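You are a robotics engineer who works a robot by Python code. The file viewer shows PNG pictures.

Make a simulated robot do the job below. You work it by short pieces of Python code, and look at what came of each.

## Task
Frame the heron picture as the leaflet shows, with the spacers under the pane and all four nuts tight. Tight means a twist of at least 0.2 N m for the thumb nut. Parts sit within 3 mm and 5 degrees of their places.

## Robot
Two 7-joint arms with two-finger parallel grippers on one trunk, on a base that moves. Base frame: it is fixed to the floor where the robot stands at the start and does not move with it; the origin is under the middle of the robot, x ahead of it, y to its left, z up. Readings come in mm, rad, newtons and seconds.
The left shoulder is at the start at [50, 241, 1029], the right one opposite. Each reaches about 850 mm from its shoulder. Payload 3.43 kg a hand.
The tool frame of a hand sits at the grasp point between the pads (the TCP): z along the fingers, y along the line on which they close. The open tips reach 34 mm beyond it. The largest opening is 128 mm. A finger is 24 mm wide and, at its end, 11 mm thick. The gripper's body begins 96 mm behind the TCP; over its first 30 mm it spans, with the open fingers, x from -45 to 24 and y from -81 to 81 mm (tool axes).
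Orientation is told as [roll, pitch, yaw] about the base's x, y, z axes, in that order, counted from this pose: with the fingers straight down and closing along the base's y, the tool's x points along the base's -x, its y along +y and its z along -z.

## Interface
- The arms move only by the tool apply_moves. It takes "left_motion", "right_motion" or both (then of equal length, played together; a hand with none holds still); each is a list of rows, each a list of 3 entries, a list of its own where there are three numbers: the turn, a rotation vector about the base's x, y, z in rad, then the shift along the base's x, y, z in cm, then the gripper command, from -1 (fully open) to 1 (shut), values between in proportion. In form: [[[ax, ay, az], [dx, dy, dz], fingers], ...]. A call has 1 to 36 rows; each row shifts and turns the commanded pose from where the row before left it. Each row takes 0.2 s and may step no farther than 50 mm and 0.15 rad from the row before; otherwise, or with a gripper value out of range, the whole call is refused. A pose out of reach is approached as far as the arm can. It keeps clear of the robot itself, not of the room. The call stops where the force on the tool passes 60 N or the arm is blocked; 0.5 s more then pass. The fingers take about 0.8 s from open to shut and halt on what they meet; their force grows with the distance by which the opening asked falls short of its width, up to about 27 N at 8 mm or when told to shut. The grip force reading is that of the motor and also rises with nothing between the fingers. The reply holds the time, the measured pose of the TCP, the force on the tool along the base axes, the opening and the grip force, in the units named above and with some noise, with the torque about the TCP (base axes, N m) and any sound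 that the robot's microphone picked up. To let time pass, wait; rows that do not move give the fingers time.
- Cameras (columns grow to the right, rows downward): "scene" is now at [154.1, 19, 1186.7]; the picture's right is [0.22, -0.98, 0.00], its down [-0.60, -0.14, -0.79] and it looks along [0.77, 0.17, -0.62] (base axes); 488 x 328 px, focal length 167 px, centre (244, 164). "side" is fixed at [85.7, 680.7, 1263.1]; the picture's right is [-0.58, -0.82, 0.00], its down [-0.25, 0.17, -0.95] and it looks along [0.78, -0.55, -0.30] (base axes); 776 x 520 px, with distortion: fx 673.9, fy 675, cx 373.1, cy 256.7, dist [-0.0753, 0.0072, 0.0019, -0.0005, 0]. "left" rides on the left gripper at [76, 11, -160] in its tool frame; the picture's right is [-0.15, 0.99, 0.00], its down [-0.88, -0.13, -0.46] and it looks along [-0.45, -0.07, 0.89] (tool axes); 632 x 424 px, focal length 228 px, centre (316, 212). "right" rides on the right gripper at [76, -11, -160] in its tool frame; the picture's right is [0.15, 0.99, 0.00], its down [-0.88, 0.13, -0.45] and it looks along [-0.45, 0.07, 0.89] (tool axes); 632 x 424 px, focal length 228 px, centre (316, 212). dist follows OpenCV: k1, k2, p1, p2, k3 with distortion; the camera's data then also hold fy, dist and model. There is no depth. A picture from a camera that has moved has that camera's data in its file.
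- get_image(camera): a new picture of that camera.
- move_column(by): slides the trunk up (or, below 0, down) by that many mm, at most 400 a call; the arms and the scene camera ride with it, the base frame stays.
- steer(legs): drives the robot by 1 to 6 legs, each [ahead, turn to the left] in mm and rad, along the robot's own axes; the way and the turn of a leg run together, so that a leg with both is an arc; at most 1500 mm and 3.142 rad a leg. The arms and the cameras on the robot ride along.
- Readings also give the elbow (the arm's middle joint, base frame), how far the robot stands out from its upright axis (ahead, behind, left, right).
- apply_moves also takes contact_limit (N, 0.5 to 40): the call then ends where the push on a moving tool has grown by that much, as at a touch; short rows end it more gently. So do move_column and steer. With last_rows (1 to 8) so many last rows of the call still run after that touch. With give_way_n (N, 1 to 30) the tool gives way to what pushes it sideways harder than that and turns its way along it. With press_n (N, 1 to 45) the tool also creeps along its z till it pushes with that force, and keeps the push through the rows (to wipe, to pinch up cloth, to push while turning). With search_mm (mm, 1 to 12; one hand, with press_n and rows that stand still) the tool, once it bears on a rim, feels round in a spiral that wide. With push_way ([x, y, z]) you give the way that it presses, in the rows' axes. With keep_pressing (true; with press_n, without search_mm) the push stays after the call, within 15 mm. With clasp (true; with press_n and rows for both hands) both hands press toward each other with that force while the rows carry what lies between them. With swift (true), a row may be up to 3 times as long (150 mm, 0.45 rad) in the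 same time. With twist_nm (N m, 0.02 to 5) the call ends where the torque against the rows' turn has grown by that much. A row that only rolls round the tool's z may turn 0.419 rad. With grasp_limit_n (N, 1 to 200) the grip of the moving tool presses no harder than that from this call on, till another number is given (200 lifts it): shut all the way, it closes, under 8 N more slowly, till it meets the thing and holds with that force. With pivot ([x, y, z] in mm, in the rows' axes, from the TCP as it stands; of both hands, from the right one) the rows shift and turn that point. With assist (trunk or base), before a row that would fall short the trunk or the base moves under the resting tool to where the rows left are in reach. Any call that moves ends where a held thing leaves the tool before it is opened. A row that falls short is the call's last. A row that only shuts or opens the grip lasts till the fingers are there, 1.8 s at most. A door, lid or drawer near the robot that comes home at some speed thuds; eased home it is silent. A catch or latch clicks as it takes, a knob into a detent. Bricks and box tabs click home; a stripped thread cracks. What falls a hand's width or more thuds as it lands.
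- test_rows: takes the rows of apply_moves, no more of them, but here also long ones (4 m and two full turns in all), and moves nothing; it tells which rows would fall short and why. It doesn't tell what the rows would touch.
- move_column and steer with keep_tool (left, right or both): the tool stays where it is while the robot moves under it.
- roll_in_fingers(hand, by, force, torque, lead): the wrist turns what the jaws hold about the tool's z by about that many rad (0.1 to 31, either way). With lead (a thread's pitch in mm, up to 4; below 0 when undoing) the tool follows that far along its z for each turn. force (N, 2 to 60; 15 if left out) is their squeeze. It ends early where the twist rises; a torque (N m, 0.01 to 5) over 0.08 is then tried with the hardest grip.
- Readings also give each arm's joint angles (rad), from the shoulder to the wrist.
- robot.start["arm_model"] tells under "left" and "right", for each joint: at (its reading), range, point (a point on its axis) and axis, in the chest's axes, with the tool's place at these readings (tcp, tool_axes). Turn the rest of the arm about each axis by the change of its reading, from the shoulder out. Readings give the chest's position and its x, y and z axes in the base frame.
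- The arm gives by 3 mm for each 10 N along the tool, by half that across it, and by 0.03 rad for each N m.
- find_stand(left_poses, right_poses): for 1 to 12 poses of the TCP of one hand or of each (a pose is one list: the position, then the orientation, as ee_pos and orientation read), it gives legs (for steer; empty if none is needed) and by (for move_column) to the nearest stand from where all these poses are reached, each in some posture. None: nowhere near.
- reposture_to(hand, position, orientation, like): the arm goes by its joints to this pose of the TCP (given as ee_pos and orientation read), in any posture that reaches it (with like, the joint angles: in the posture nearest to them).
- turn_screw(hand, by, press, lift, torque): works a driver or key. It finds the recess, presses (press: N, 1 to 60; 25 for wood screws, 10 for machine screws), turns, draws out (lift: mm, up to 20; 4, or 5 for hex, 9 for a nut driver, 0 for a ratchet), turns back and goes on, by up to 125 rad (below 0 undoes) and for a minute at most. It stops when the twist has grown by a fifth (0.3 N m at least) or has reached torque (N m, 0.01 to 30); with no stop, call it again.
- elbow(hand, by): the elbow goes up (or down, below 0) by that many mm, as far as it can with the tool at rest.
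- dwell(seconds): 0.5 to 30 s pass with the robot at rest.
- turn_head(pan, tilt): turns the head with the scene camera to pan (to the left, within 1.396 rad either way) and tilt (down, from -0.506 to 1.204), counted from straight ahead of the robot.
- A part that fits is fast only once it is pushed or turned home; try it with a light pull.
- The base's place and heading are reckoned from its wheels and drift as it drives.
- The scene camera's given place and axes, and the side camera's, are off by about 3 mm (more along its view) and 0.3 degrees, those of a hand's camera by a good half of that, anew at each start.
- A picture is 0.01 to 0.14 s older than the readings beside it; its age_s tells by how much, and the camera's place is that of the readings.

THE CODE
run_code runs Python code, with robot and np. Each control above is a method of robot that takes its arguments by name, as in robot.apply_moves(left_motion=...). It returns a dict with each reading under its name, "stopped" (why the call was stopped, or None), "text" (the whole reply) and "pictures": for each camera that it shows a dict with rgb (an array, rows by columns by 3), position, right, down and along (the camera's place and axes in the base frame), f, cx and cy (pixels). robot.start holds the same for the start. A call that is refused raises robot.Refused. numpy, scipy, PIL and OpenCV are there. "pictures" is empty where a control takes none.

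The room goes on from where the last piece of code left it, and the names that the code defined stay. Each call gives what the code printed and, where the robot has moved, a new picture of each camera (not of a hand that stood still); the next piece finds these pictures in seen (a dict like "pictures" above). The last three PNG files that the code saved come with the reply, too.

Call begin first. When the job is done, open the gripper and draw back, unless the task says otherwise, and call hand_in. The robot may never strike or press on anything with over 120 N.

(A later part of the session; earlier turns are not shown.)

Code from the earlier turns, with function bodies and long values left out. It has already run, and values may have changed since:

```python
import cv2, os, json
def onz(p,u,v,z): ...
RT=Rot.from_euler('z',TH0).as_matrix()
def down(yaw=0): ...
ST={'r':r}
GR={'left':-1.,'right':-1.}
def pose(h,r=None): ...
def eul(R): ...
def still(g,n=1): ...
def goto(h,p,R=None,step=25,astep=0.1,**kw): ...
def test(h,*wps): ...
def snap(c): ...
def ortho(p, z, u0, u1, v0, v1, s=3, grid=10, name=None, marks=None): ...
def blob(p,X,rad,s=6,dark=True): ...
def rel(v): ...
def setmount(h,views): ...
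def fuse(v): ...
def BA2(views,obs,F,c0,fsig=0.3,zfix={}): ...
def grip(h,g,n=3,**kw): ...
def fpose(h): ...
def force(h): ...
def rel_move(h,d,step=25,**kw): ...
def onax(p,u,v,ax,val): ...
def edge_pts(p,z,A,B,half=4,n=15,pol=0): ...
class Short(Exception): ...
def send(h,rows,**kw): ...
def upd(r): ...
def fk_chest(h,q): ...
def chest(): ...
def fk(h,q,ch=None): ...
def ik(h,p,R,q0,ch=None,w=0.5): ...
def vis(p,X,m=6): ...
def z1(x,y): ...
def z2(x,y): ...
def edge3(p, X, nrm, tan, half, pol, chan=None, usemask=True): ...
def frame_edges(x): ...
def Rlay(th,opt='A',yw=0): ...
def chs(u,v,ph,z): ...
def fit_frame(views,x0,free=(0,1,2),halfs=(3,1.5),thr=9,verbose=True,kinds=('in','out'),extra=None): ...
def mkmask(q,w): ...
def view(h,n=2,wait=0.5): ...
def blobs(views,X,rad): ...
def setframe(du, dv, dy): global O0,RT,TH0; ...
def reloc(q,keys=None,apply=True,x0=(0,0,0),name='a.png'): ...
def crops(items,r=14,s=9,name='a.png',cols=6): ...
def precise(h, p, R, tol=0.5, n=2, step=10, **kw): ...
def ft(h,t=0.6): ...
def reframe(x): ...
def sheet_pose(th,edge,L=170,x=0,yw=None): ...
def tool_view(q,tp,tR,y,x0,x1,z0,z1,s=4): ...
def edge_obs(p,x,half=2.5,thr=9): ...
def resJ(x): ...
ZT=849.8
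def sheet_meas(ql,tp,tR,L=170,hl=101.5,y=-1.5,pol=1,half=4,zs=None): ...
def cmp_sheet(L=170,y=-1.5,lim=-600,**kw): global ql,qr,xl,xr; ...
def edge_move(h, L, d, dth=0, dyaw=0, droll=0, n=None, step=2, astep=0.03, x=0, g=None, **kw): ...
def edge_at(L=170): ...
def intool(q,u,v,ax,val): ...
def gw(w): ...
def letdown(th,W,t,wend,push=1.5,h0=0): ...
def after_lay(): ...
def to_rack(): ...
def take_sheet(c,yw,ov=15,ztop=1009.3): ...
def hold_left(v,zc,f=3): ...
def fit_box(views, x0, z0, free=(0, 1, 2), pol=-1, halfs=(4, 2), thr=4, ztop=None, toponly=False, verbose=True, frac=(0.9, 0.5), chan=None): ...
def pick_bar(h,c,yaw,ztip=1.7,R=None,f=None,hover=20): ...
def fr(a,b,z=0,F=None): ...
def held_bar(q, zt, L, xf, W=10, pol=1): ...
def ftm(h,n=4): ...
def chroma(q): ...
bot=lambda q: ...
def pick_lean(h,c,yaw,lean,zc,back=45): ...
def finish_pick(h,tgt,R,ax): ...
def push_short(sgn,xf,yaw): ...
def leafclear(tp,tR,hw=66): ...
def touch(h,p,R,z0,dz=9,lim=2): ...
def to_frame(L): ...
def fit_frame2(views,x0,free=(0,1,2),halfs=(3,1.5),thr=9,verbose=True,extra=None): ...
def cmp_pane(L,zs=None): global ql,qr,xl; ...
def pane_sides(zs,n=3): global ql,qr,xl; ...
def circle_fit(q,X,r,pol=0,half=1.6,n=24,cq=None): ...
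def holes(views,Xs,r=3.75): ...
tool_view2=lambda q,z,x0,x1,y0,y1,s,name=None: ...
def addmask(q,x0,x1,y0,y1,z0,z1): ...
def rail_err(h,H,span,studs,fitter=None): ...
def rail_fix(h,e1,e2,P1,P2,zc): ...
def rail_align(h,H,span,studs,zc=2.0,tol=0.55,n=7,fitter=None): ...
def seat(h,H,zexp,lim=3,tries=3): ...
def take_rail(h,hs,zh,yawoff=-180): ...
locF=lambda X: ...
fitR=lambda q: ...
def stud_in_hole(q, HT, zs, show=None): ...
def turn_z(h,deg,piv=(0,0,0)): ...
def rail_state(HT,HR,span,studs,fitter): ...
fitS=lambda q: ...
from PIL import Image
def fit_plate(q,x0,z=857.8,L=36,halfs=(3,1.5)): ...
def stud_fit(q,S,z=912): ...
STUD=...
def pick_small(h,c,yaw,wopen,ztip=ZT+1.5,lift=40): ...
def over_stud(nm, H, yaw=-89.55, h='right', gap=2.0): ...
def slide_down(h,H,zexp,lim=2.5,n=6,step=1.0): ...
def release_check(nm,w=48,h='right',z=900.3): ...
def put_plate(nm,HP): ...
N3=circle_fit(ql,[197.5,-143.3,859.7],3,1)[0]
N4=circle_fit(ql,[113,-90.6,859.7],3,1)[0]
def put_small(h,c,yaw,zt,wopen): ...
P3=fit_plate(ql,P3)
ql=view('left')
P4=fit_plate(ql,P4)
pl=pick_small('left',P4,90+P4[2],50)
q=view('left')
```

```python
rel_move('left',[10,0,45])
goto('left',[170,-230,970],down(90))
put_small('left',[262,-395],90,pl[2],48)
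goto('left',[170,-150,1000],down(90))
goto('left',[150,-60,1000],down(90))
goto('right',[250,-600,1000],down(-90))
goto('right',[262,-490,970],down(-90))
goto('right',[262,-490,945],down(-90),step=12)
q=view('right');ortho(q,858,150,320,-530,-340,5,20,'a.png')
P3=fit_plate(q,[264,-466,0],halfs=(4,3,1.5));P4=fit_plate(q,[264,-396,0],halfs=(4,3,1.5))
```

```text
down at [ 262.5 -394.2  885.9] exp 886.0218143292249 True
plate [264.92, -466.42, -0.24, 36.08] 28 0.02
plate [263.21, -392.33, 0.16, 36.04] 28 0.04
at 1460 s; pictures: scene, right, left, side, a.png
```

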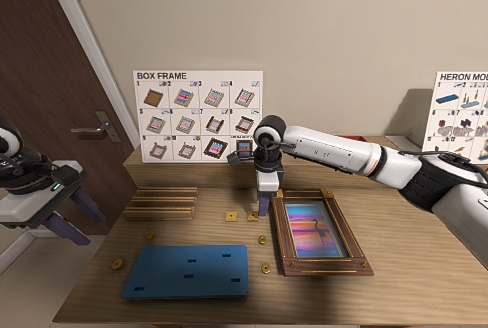

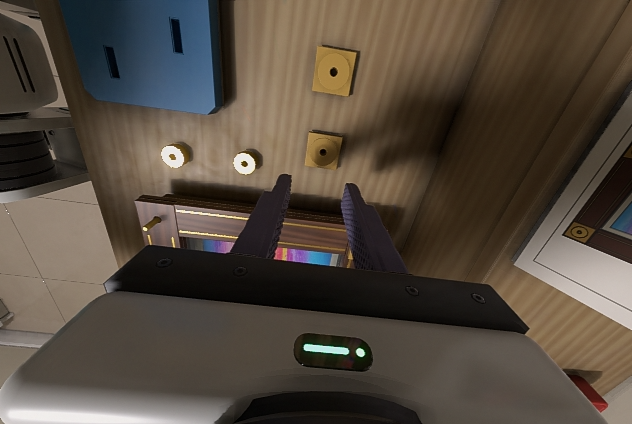

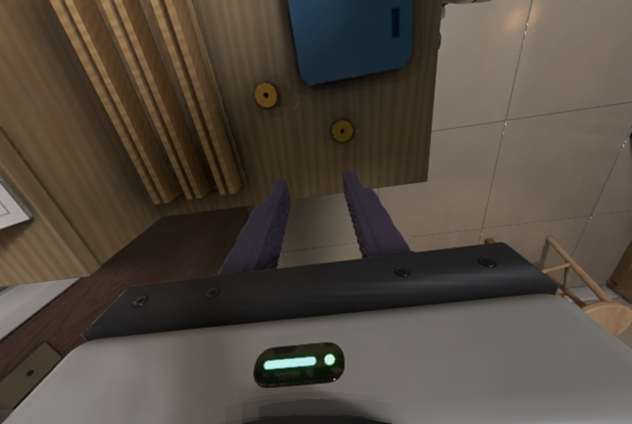

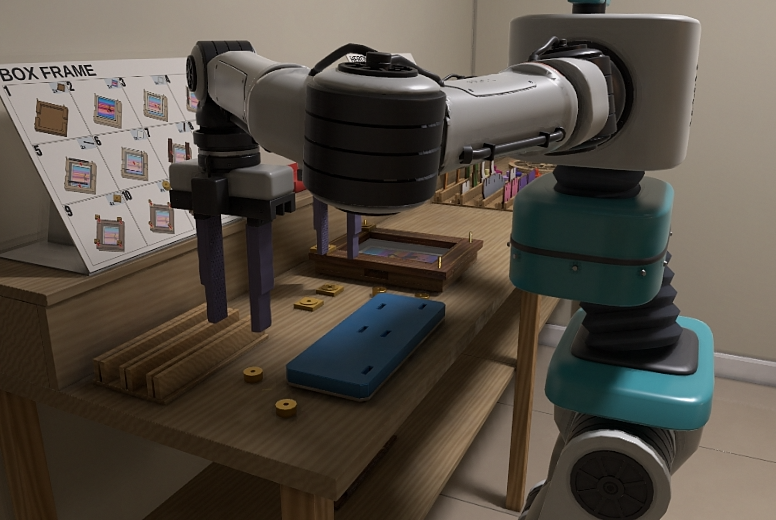

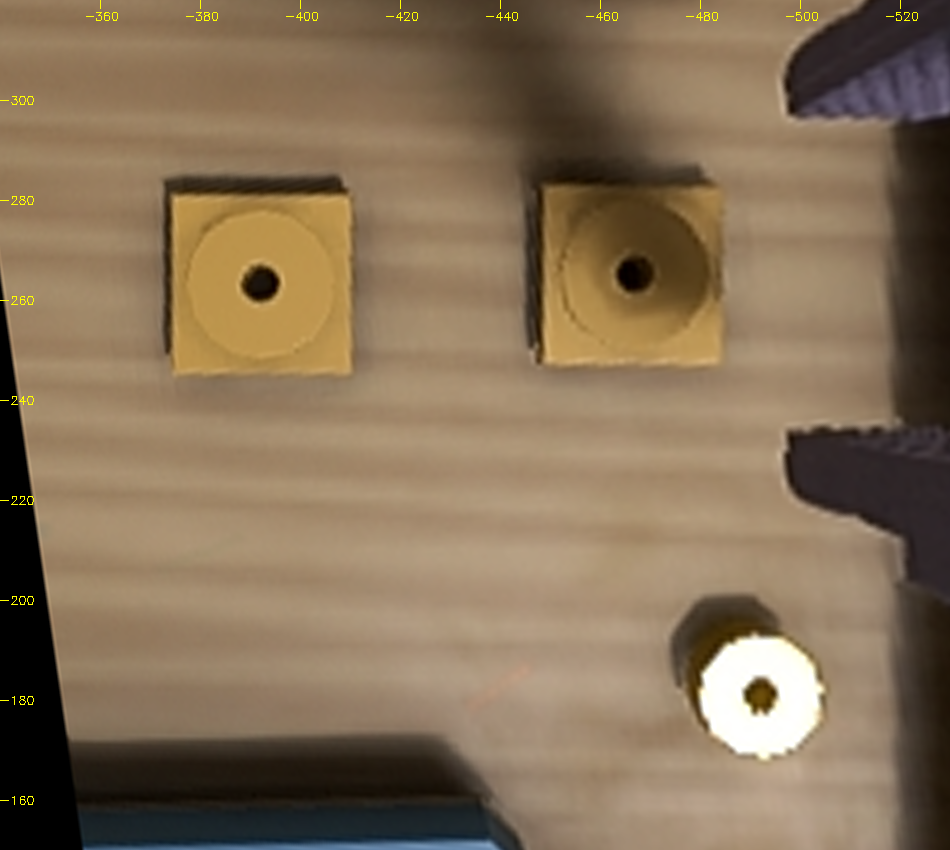

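```python
def hole_tool(h,ztop,r,x0=(0,0)):
    q=view(h);X=q['tp']+q['tR']@np.array([x0[0],x0[1],ztop])
    c=circle_fit(q,X,r,0,half=1.8);t=q['tR'].T@(c[0]-q['tp']);print('hole',np.round(t,2).tolist(),np.round(c[1:],2).tolist())
    im=tool_view2(q,ztop,-25,25,-25,25,12);im=np.ascontiguousarray(im)
    cv2.drawMarker(im,(int(round((t[1]+25)*12)),int(round((25-t[0])*12))),(0,255,0),cv2.MARKER_CROSS,9,1)
    return t,im
pp=pick_small('right',P3,-90+P3[2],50)
t,a=hole_tool('right',pp[2]-859.7,3.7)
Image.fromarray(a).save('a.png')
assert abs(t[0])<1.8 and abs(t[1]+0.3)<0.5
HP=np.array([t[0],t[1],pp[2]-ZT])
rel_move('right',[0,0,55])
ok=put_plate('NR',HP)
if ok: Image.fromarray(np.hstack([a,release_check('NR')])).save('a.png')
```

```text
at [ 265.2 -465.6  884.7] tip 850.4 None
grip ([-0.11, 0.25, 0.45], [-0.01, -0.0, 0.01], 34.9, 27.0)
lifted ([-0.12, -0.26, 0.0], [-0.05, 0.02, -0.05], 34.9, 26.9)
hole [-0.42, -0.27, 25.01] [3.73, 24.0, 0.08]
stud [99.2, -736.73, 912.0] 2.03 24 0.05
stud [99.24, -736.71, 912.0] 2.03 24 0.02
err [0.4 0.4 3.2] [  0.1  -0.2 -89.4]
[  98.8 -736.7  906.2] False
[  98.8 -736.8  906.2] [-2.2  1.4 -0.4]
[  98.2 -735.9  893. ] [-0.6  0.1  0.6]
plate [97.74, -736.06, 0.74, 36.33] 28 0.02
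at 1497 s; pictures: scene, right, side, a.png
```

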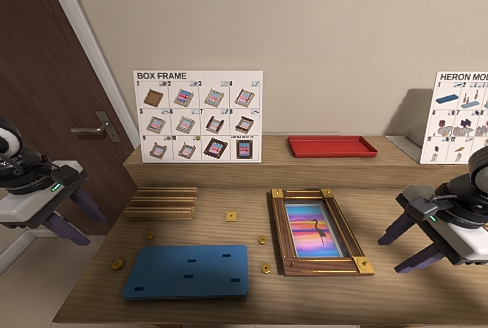

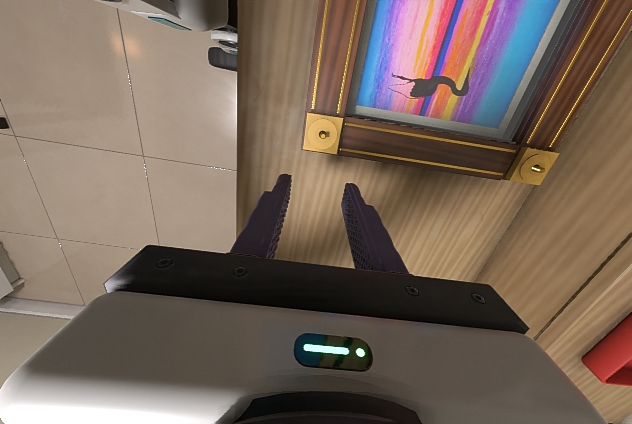

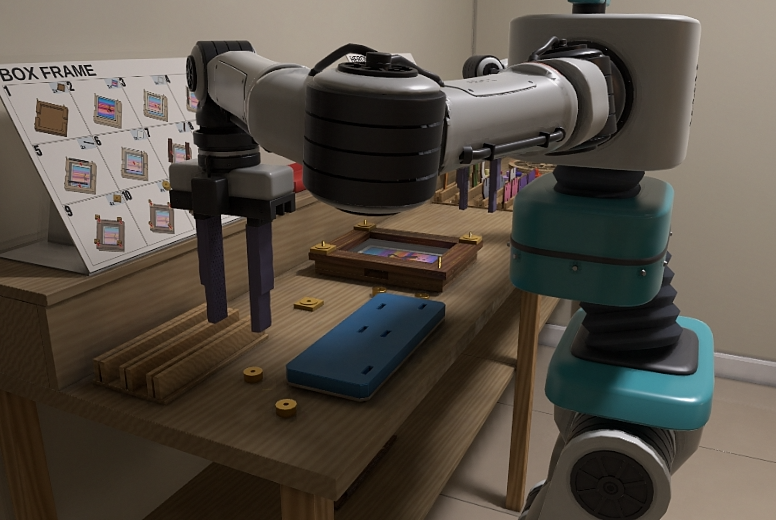

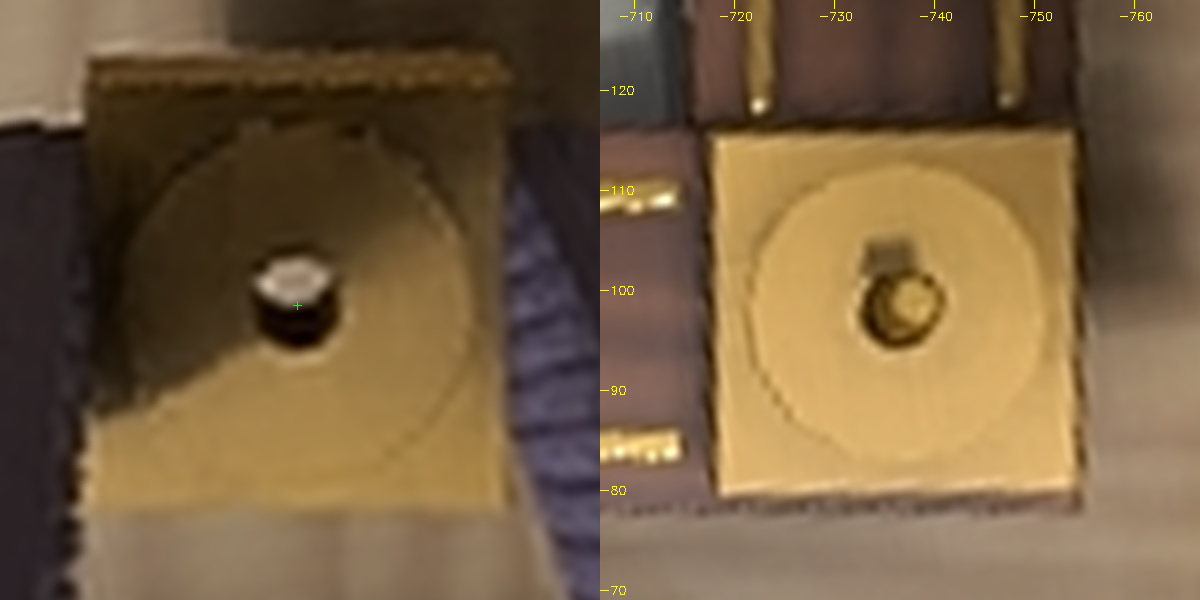

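```python
goto('right',[240,-520,985],down(-90))
goto('right',[262,-420,945],down(-90),step=18)
q=view('right');P4=fit_plate(q,P4)
pp=pick_small('right',P4,-90+P4[2],50)
t,a=hole_tool('right',pp[2]-859.7,3.7)
Image.fromarray(a).save('a.png')
assert abs(t[0])<1.8 and abs(t[1]+0.3)<0.5
HP=np.array([t[0],t[1],pp[2]-ZT])
rel_move('right',[0,0,55])
ok=put_plate('NL',HP)
if ok: Image.fromarray(np.hstack([a,release_check('NL')])).save('a.png')
```

```text
plate [261.84, -392.22, 0.08, 36.14] 28 0.09
at [ 261.5 -391.4  885.9] tip 851.6 None
grip ([-0.17, -0.26, 0.21], [0.0, -0.01, 0.01], 34.8, 27.2)
lifted ([-0.03, 0.28, 0.25], [-0.02, -0.05, -0.04], 34.8, 26.9)
hole [-0.36, -0.21, 26.16] [3.7, 24.0, 0.1]
stud [97.11, -556.54, 912.0] 2.04 24 0.06
stud [97.18, -556.52, 912.0] 2.02 24 0.07
err [1.2 0.8 1.3] [  0.2   0.  -89.8]
[  97.5 -556.3  908.4] True
[  97.5 -556.4  908.4] [-2.2  0.3  0. ]
[  97.3 -557.1  892.1] [ 0.2 -0.1  0.6]
plate [97.15, -556.65, 0.31, 36.43] 28 0.09
at 1538 s; pictures: scene, right, side, a.png
```

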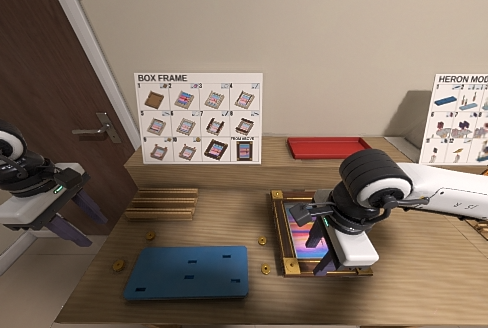

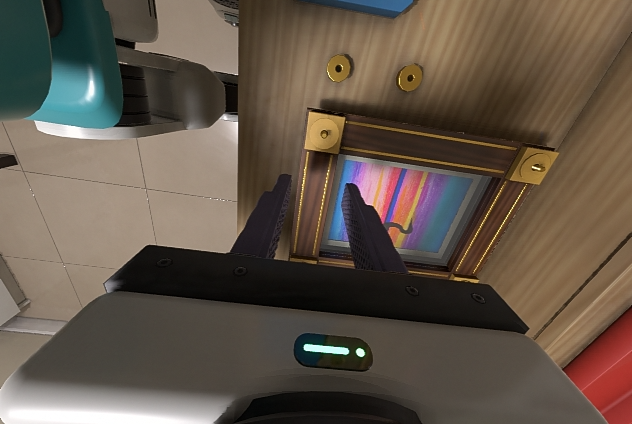

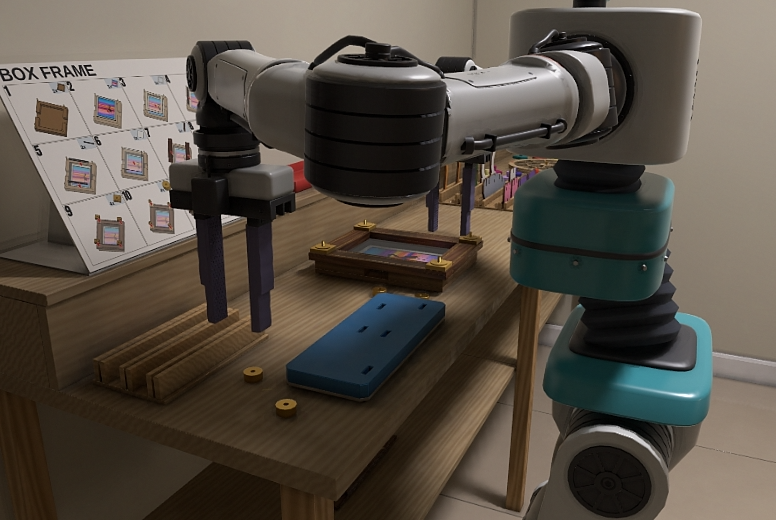

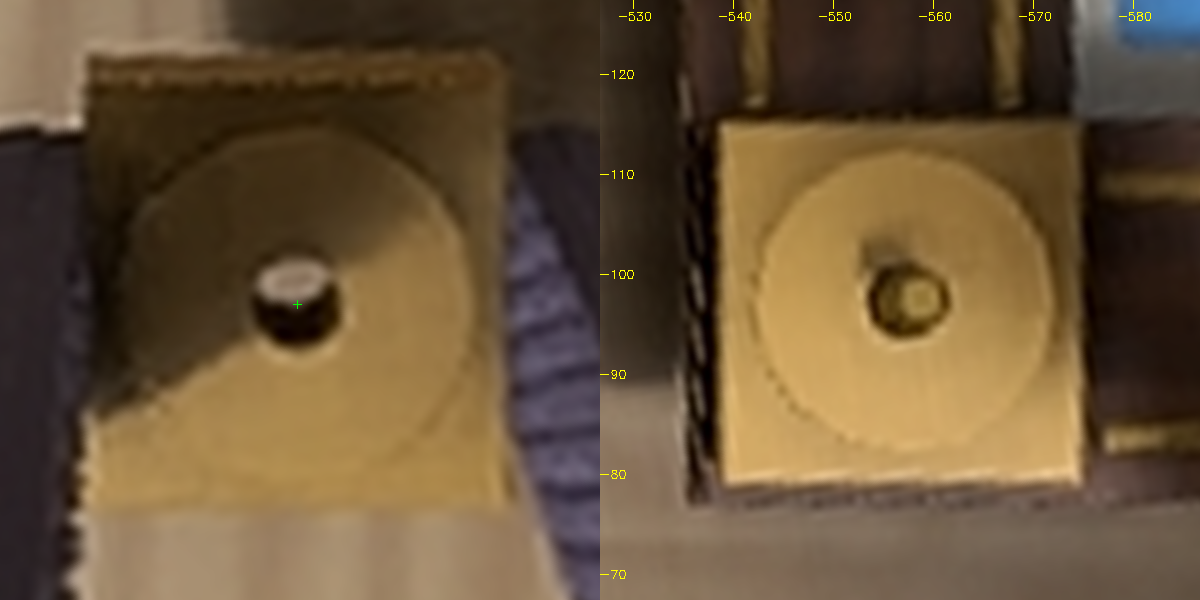

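```python
goto('right',[200,-800,1020],down(-90))
def nut_fit(q,X,z=859.7):
    X=np.array([X[0],X[1],z],float)
    Xn,a,im=blob(q,X,8);c=circle_fit(q,Xn,2.9,1);X=c[0]
    # facet phase from the outline
    ang=np.radians(np.arange(0,360,5));rs=[]
    for t in ang:
        n=np.array([np.cos(t),np.sin(t),0]);e=edge3(q,X+12.7*n,n,np.array([-n[1],n[0],0])*0.2,1.8,-1,[0.6,0.6,-0.5])
        rs.append(np.linalg.norm(onz(q,*e[0],z)[:2]-X[:2]) if e else np.nan)
    rs=np.array(rs);ok=np.isfinite(rs)&(np.abs(rs-np.nanmedian(rs))<0.8);d=rs[ok]-rs[ok].mean()
    amp={k:(d*np.exp(1j*k*ang[ok])).mean()*2 for k in(8,10,12,16,18)}
    ph=(np.degrees(np.angle(amp[12]))/12+15+15)%30-15   # direction of a flat's normal
    print('nut',np.round(X,2).tolist(),'hole r',round(c[1],2),'R',round(rs[ok].mean(),2),{k:round(abs(v),2) for k,v in amp.items()},'flat',round(ph,1))
    return np.array([X[0],X[1],ph])
goto('left',[190,-105,950],down(90),step=20)
ql=view('left');N3=nut_fit(ql,N3)
a=ortho(ql,859.7,N3[0]-25,N3[0]+25,N3[1]-25,N3[1]+25,12,10)
Image.fromarray(a).save('a.png')
s=snap('side');Image.fromarray(s['rgb'][150:280,60:280]).resize((1320,780),Image.BICUBIC).save('c.png')
```

```text
nut [196.46, -142.29, 859.7] hole r 2.88 R 12.39 {8: np.float64(0.06), 10: np.float64(0.05), 12: np.float64(0.12), 16: np.float64(0.01), 18: np.float64(0.0)} flat 11.7
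at 1542 s; pictures: scene, right, left, side, a.png, c.png
```

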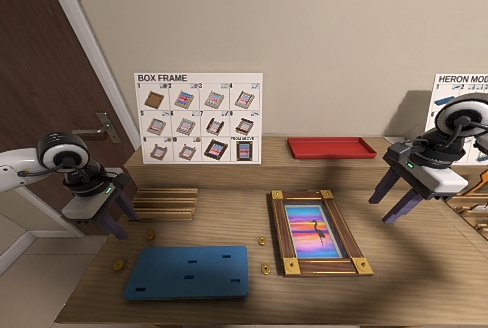

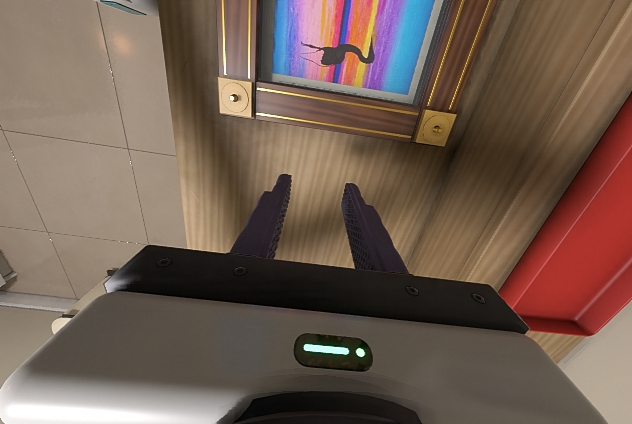

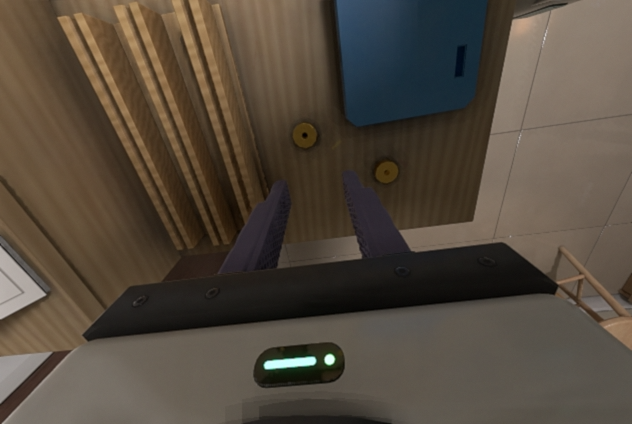

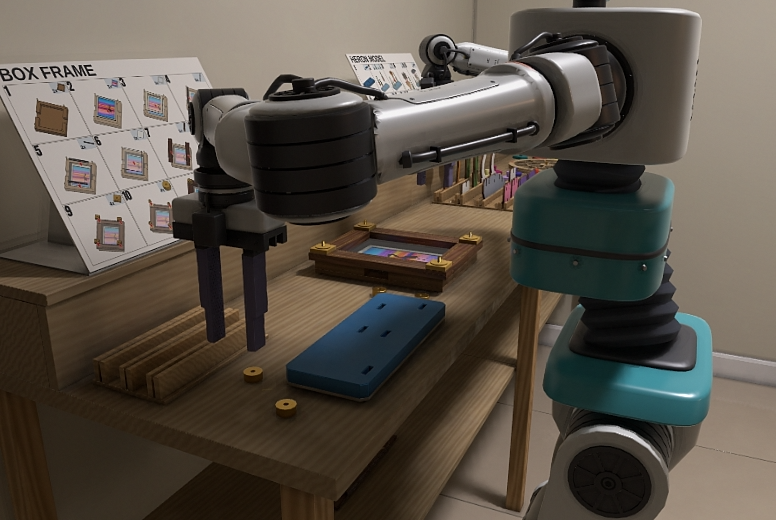

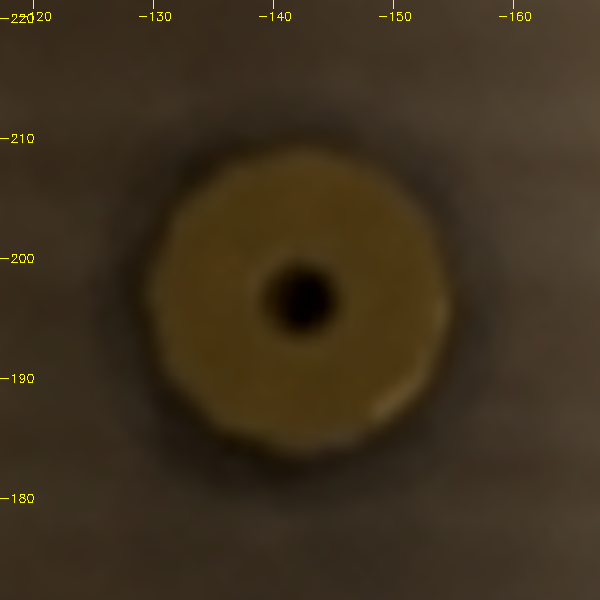

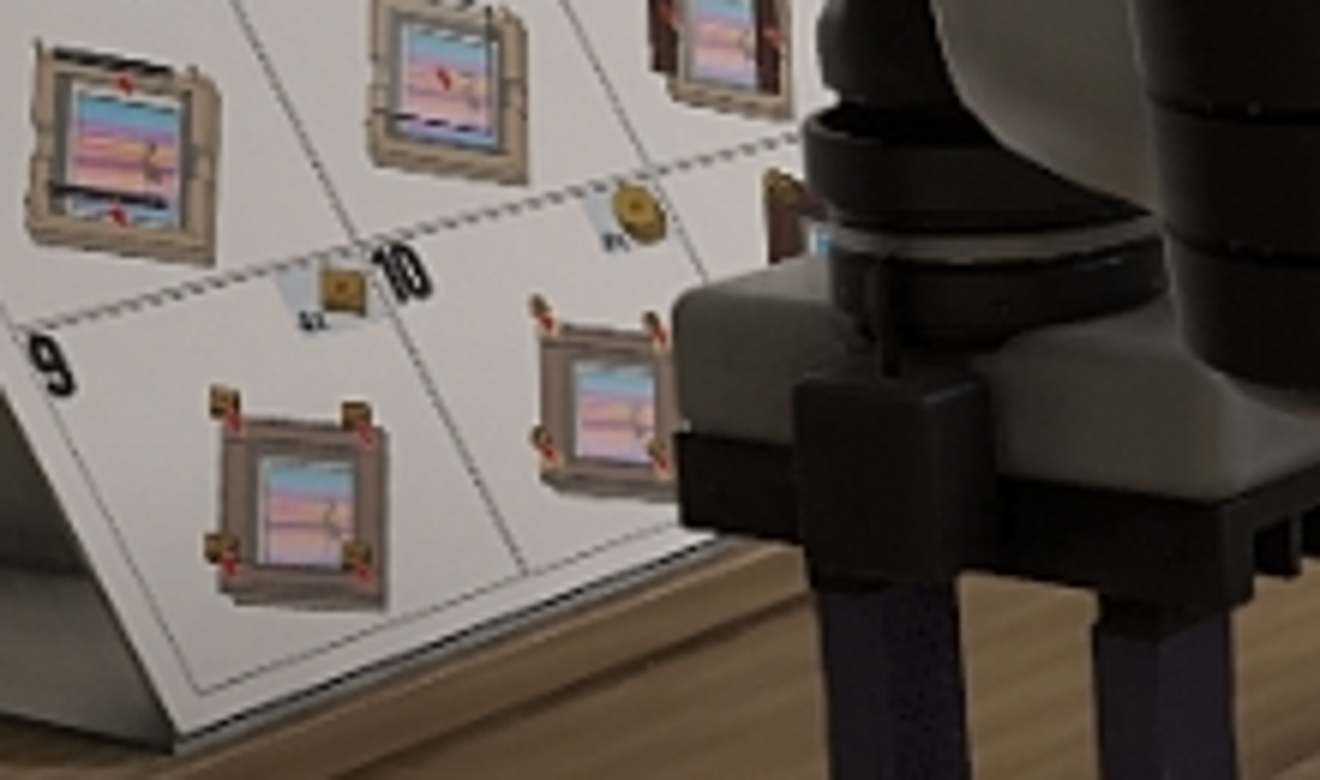

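```python
pl=pick_small('left',N3,90+N3[2]-30,38)
assert ST['r']['left_opening']>20
rel_move('left',[0,0,45])
goto('left',[200,-300,970],down(90))
put_small('left',[262,-465],90,pl[2],38)
goto('left',[190,-250,975],down(90))
goto('left',[110,-55,965],down(90),step=20)
goto('left',[110,-55,945],down(90),step=20)
ql=view('left');N4=nut_fit(ql,N4)
pl=pick_small('left',N4,90+N4[2],38)
q=view('left');tool_view2(q,pl[2]-859.7,-30,30,-30,30,10,'a.png')
```

```text
at [ 195.5 -142.7  885. ] tip 850.7 None
grip ([-0.15, 0.08, 0.22], [0.01, 0.03, 0.0], 24.0, 26.9)
lifted ([-0.42, 0.14, -0.14], [0.03, -0.01, -0.01], 24.0, 26.9)
down at [ 262.6 -464.4  885. ] exp 885.0230935964867 True
nut [112.62, -88.89, 859.7] hole r 2.77 R 12.39 {8: np.float64(0.07), 10: np.float64(0.05), 12: np.float64(0.12), 16: np.float64(0.02), 18: np.float64(0.03)} flat 12.7
at [112.5 -89.2 885.5] tip 851.2 None
grip ([0.33, 0.09, 0.03], [-0.02, 0.03, -0.02], 23.3, 27.0)
lifted ([-0.16, -0.05, -0.47], [0.01, -0.0, -0.02], 23.3, 27.1)
at 1585 s; pictures: scene, left, side, a.png
```

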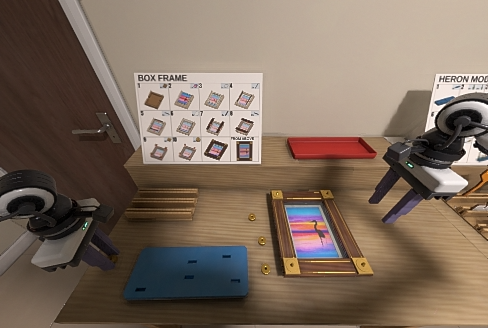

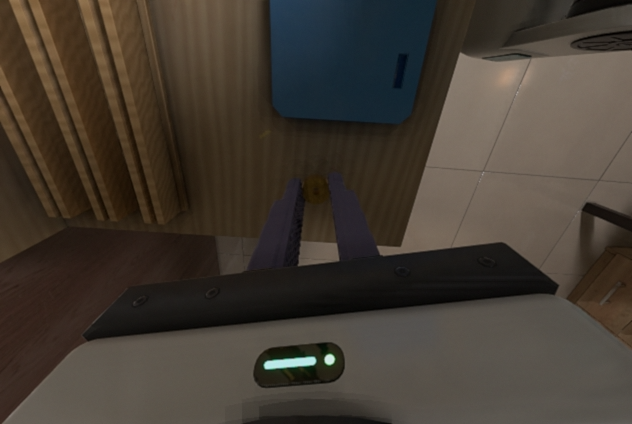

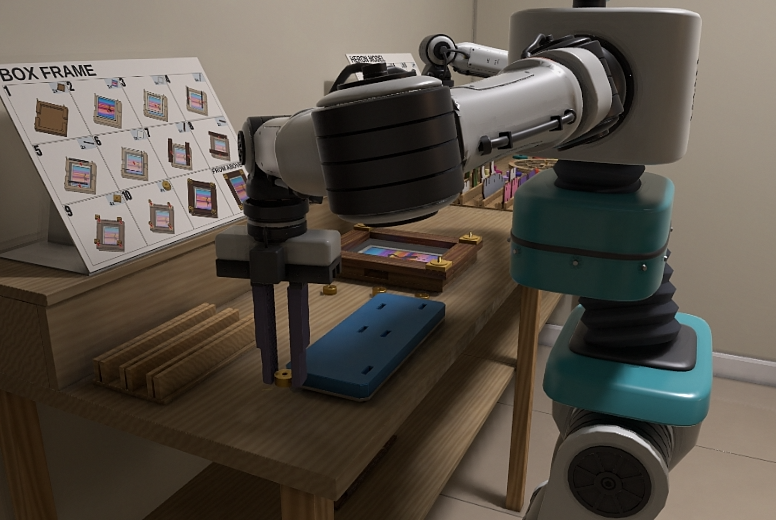

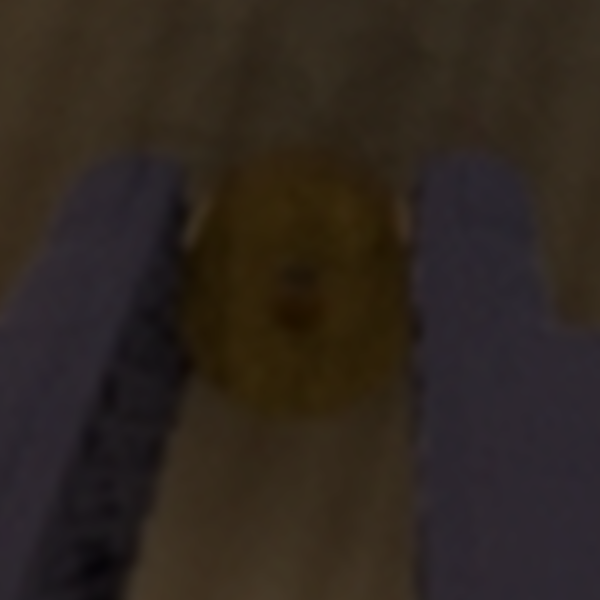

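```python
rel_move('left',[10,0,45])
goto('left',[180,-250,970],down(90))
put_small('left',[262,-400],90,pl[2],38)
goto('left',[170,-150,1000],down(90))
goto('left',[150,-80,1020],down(90))
goto('right',[190,-560,1000],down(-90))
goto('right',[182,-520,955],down(-90),step=15)
q=view('right');ortho(q,859.7,70,300,-530,-360,5,20,'a.png')
N1=nut_fit(q,[180.6,-491.8]);N2=nut_fit(q,[103.3,-495.2]);N3=nut_fit(q,[262,-464]);N4=nut_fit(q,[262,-400])
```

```text
down at [ 264.4 -399.7  886.1] exp 885.4973224097564 True
nut [181.03, -491.46, 859.7] hole r 3.45 R 12.05 {8: np.float64(0.05), 10: np.float64(0.04), 12: np.float64(0.14), 16: np.float64(0.07), 18: np.float64(0.06)} flat -7.4
nut [103.86, -495.05, 859.7] hole r 3.37 R 11.95 {8: np.float64(0.02), 10: np.float64(0.02), 12: np.float64(0.19), 16: np.float64(0.04), 18: np.float64(0.06)} flat 0.5
nut [263.62, -463.43, 859.7] hole r 3.13 R 12.43 {8: np.float64(0.06), 10: np.float64(0.01), 12: np.float64(0.2), 16: np.float64(0.01), 18: np.float64(0.01)} flat 0.5
nut [264.55, -398.53, 859.7] hole r 3.15 R 12.24 {8: np.float64(0.07), 10: np.float64(0.06), 12: np.float64(0.07), 16: np.float64(0.03), 18: np.float64(0.01)} flat 1.3
at 1605 s; pictures: scene, right, left, side, a.png
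```

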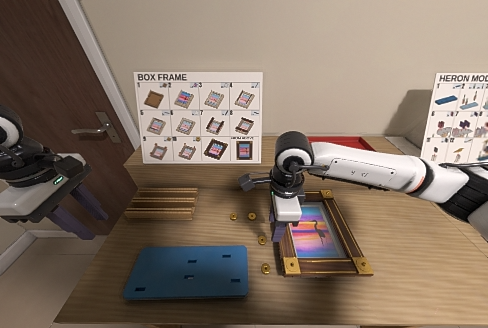

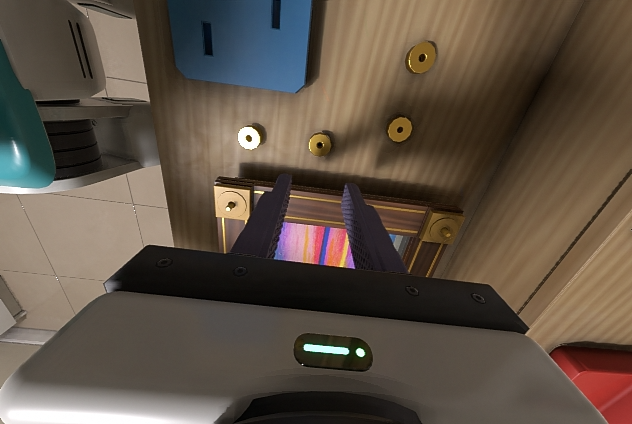

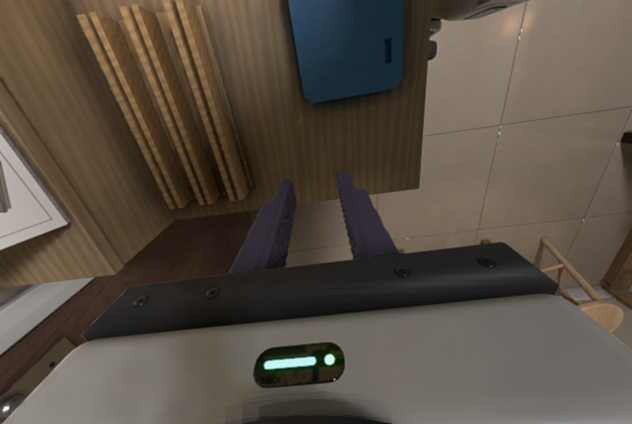

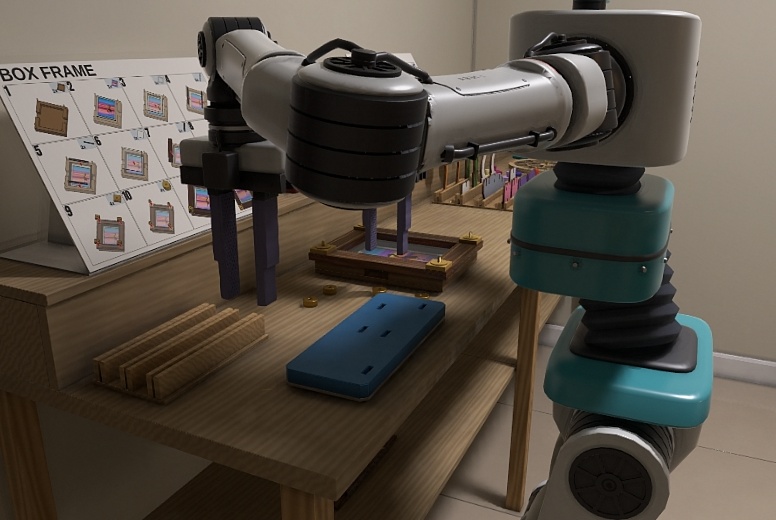

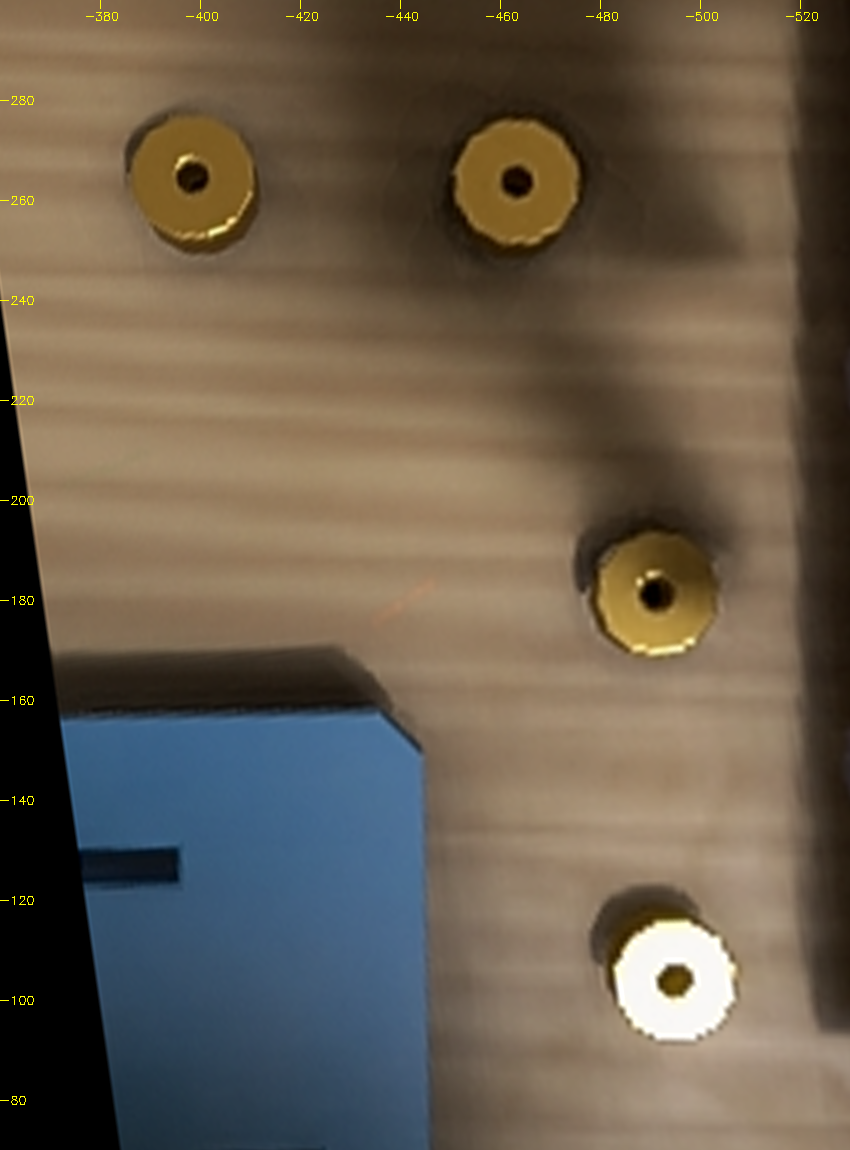

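```python
pp=pick_small('right',N1,-90+N1[2],40,ztip=ZT+2.6)
t,a=hole_tool('right',pp[2]-859.7,3.2)
Image.fromarray(a).save('a.png')
print(ST['r']['right_joint_angles'] if 'right_joint_angles' in ST['r'] else [k for k in ST['r']])
print([ (j['range']) for j in robot.start['arm_model']['right']['joints']] if 'joints' in robot.start['arm_model']['right'] else robot.start['arm_model']['right'])
```

```text
at [ 181.8 -490.7  886.6] tip 852.3 None
grip ([-0.04, -0.32, 0.16], [-0.02, -0.02, 0.0], 22.9, 27.1)
lifted ([0.02, 0.34, -0.28], [-0.02, 0.02, -0.03], 22.9, 26.8)
hole [-0.84, -0.47, 26.94] [3.48, 24.0, 0.13]
['stopped', 'text', 'time', 'left_ee_pos', 'left_orientation', 'left_force', 'left_mean force', 'left_wrist_torque', 'left_opening', 'left_gripper_force', 'left_joint angles', 'left_elbow', 'right_ee_pos', 'right_orientation', 'right_force', 'right_mean force', 'right_wrist_torque', 'right_opening', 'right_gripper_force', 'right_joint angles', 'right_elbow', 'trunk travel left (down, up)', 'robot x, y, heading', 'stands out', 'chest position', 'chest axes', 'head pan, tilt', 'pictures']
{'at': [2.49285, 0.50754, -1.45351, 1.61024, -0.65921, 2.00992, -1.7668], 'range': [[-1.15192, 2.96706], [-0.40143, 2.56563], [-2.56563, 2.56563], [0.03491, 2.51327], [-2.86234, 2.86234], [-2.00713, 2.00713], [-3.00197, 3.00197]], 'point': [[50.0, -176.7, 0.0], [50.0, -241.1, 0.0], [99.1, -286.3, 64.8], [217.7, -374.5, 225.0], [245.4, -298.4, 280.3], [281.6, -117.5, 367.5], [281.6, -117.4, 312.5]], 'axis': [[0.0, -1.0, 0.0], [0.7968, 0.0, -0.6042], [0.5281, -0.486, 0.6964], [-0.8257, -0.1022, 0.5548], [0.1775, 0.8865, 0.4275], [-0.9807, 0.1957, 0.0014], [-0.0009, 0.0027, -1.0]], 'slides': [False, False, False, False, False, False, False], 'tcp': [281.4, -116.9, 131.5], 'tool_axes':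 [[-1.0, 0.0009, 0.0009], [0.0009, 1.0, 0.0027], [-0.0009, 0.0027, -1.0]]}
at 1617 s; pictures: scene, right, side, a.png
```

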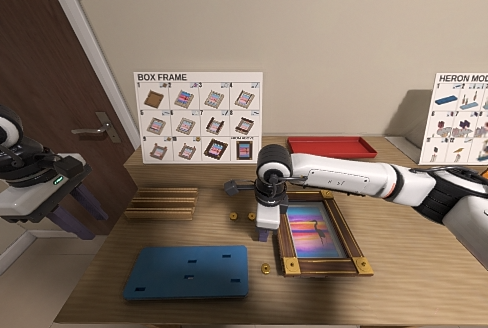

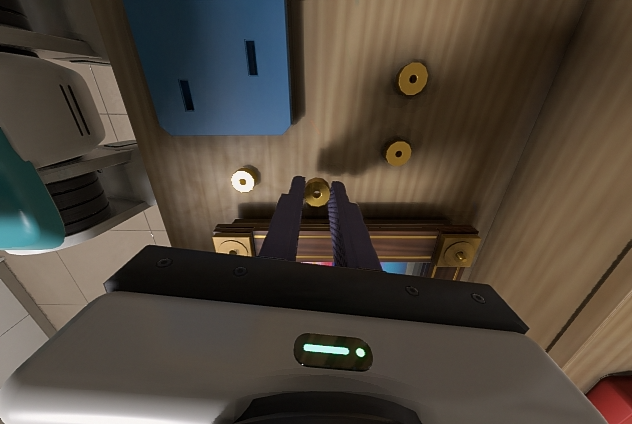

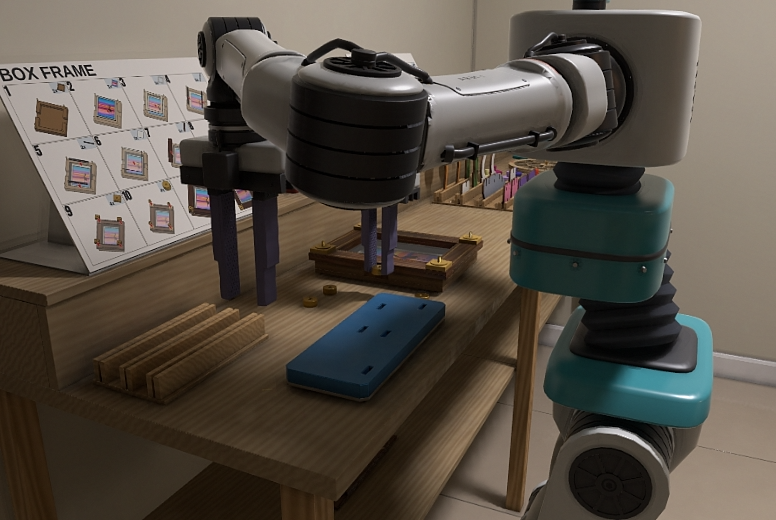

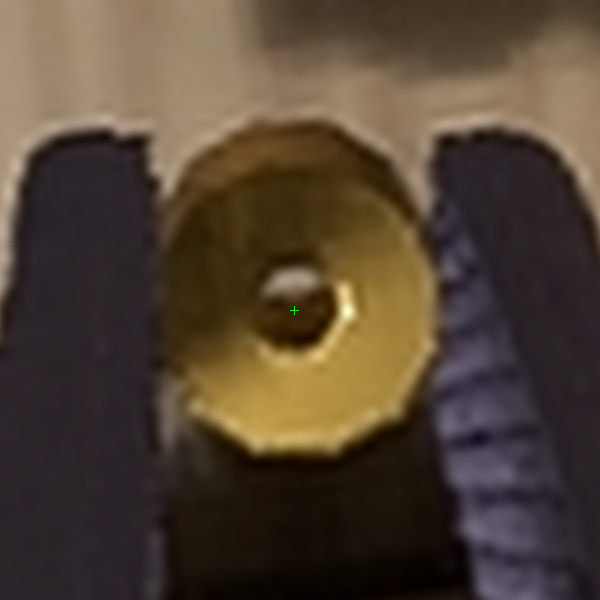

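```python
HN=np.array([-0.8,-0.3,pp[2]-ZT])
rel_move('right',[0,0,55])
STUD['NR']=np.array([98.4,-736.4,912])
over_stud('NR',HN,gap=2.5)
r=rel_move('right',[0,0,-8],step=0.5,contact_limit=2)
p,R,q=fpose('right');print(p+R@HN,bool(r['stopped']),ftm('right'),ST['r']['right_joint angles'])
q=view('right');tool_view2(q,HN[2]-9.9,-30,30,-30,30,12,'a.png')
```

```text
stud [98.58, -735.88, 912.0] 1.86 24 0.09
stud [98.53, -735.91, 912.0] 1.87 24 0.1
err [-0.1  0.4  1.4] [ -0.1   0.2 -89.3]
[  97.4 -737.3  910. ] True (array([ 0.2,  0.1, -0.6]), array([0., 0., 0.])) [1.171, 1.368, -1.272, 2.37, -1.689, 1.562, -0.59]
at 1633 s; pictures: scene, right, side, a.png
```

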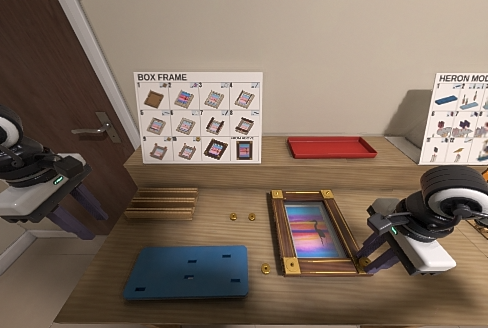

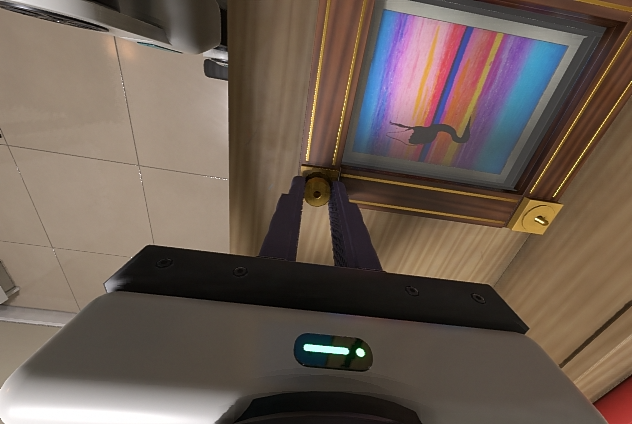

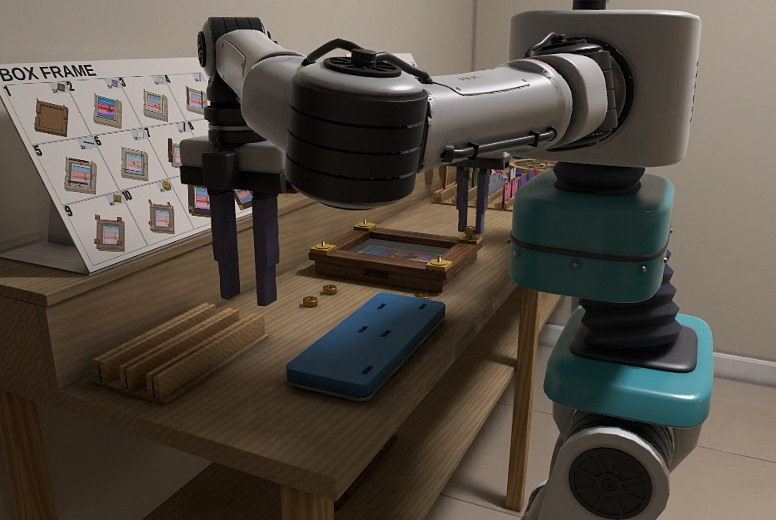

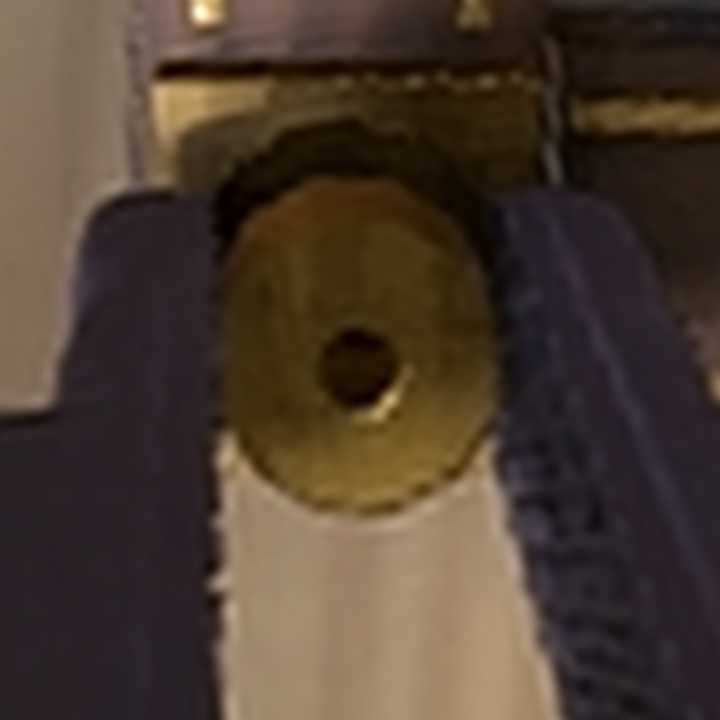

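```python
def st(H,h='right'):
    F,T=ftm(h,2);p,R,q=fpose(h);X=p+R@H
    print('nut',np.round(X,1),'F',np.round(F,1),'T',np.round(T,3).tolist(),'rpy',eul(R),'j7',ST['r'][h+'_joint angles'][6],'w',ST['r'][h+'_opening']);return X,F,T
def twirl(ang,H,h='right',step=0.2,lead=0,**kw):
    # ang>0: clockwise from above
    p,R=pose(h);n=int(np.ceil(abs(ang)/step))
    rows=[[[0,0,-ang/n],[0,0,-lead*ang/n/(2*np.pi)/10],GR[h]] for i in range(n)]
    piv=RT@(R@np.array([H[0]+0.0,H[1]+0.3,0]))
    r=upd(robot.apply_moves(**{h+'_motion':rows},pivot=piv.tolist(),**kw))
    if r['stopped']: print('STOP',r['stopped'])
    return r
r=upd(robot.apply_moves(right_motion=still(1,4),press_n=3));st(HN)
r=twirl(-1.5,HN,step=0.14,press_n=3);st(HN)
```

```text
nut [  97.4 -736.   906.1] F [2.2 0.8 0.5] T [0.029, -0.01, 0.015] rpy [  0.1   0.2 -89.3] j7 -0.588 w 22.4
nut [  97.8 -737.2  904.2] F [1.2 2.6 0.7] T [0.008, -0.027, -0.07] rpy [ 0.1 -0.1 -3.2] j7 -2.093 w 23.6
at 1640 s; pictures: scene, right, side
```

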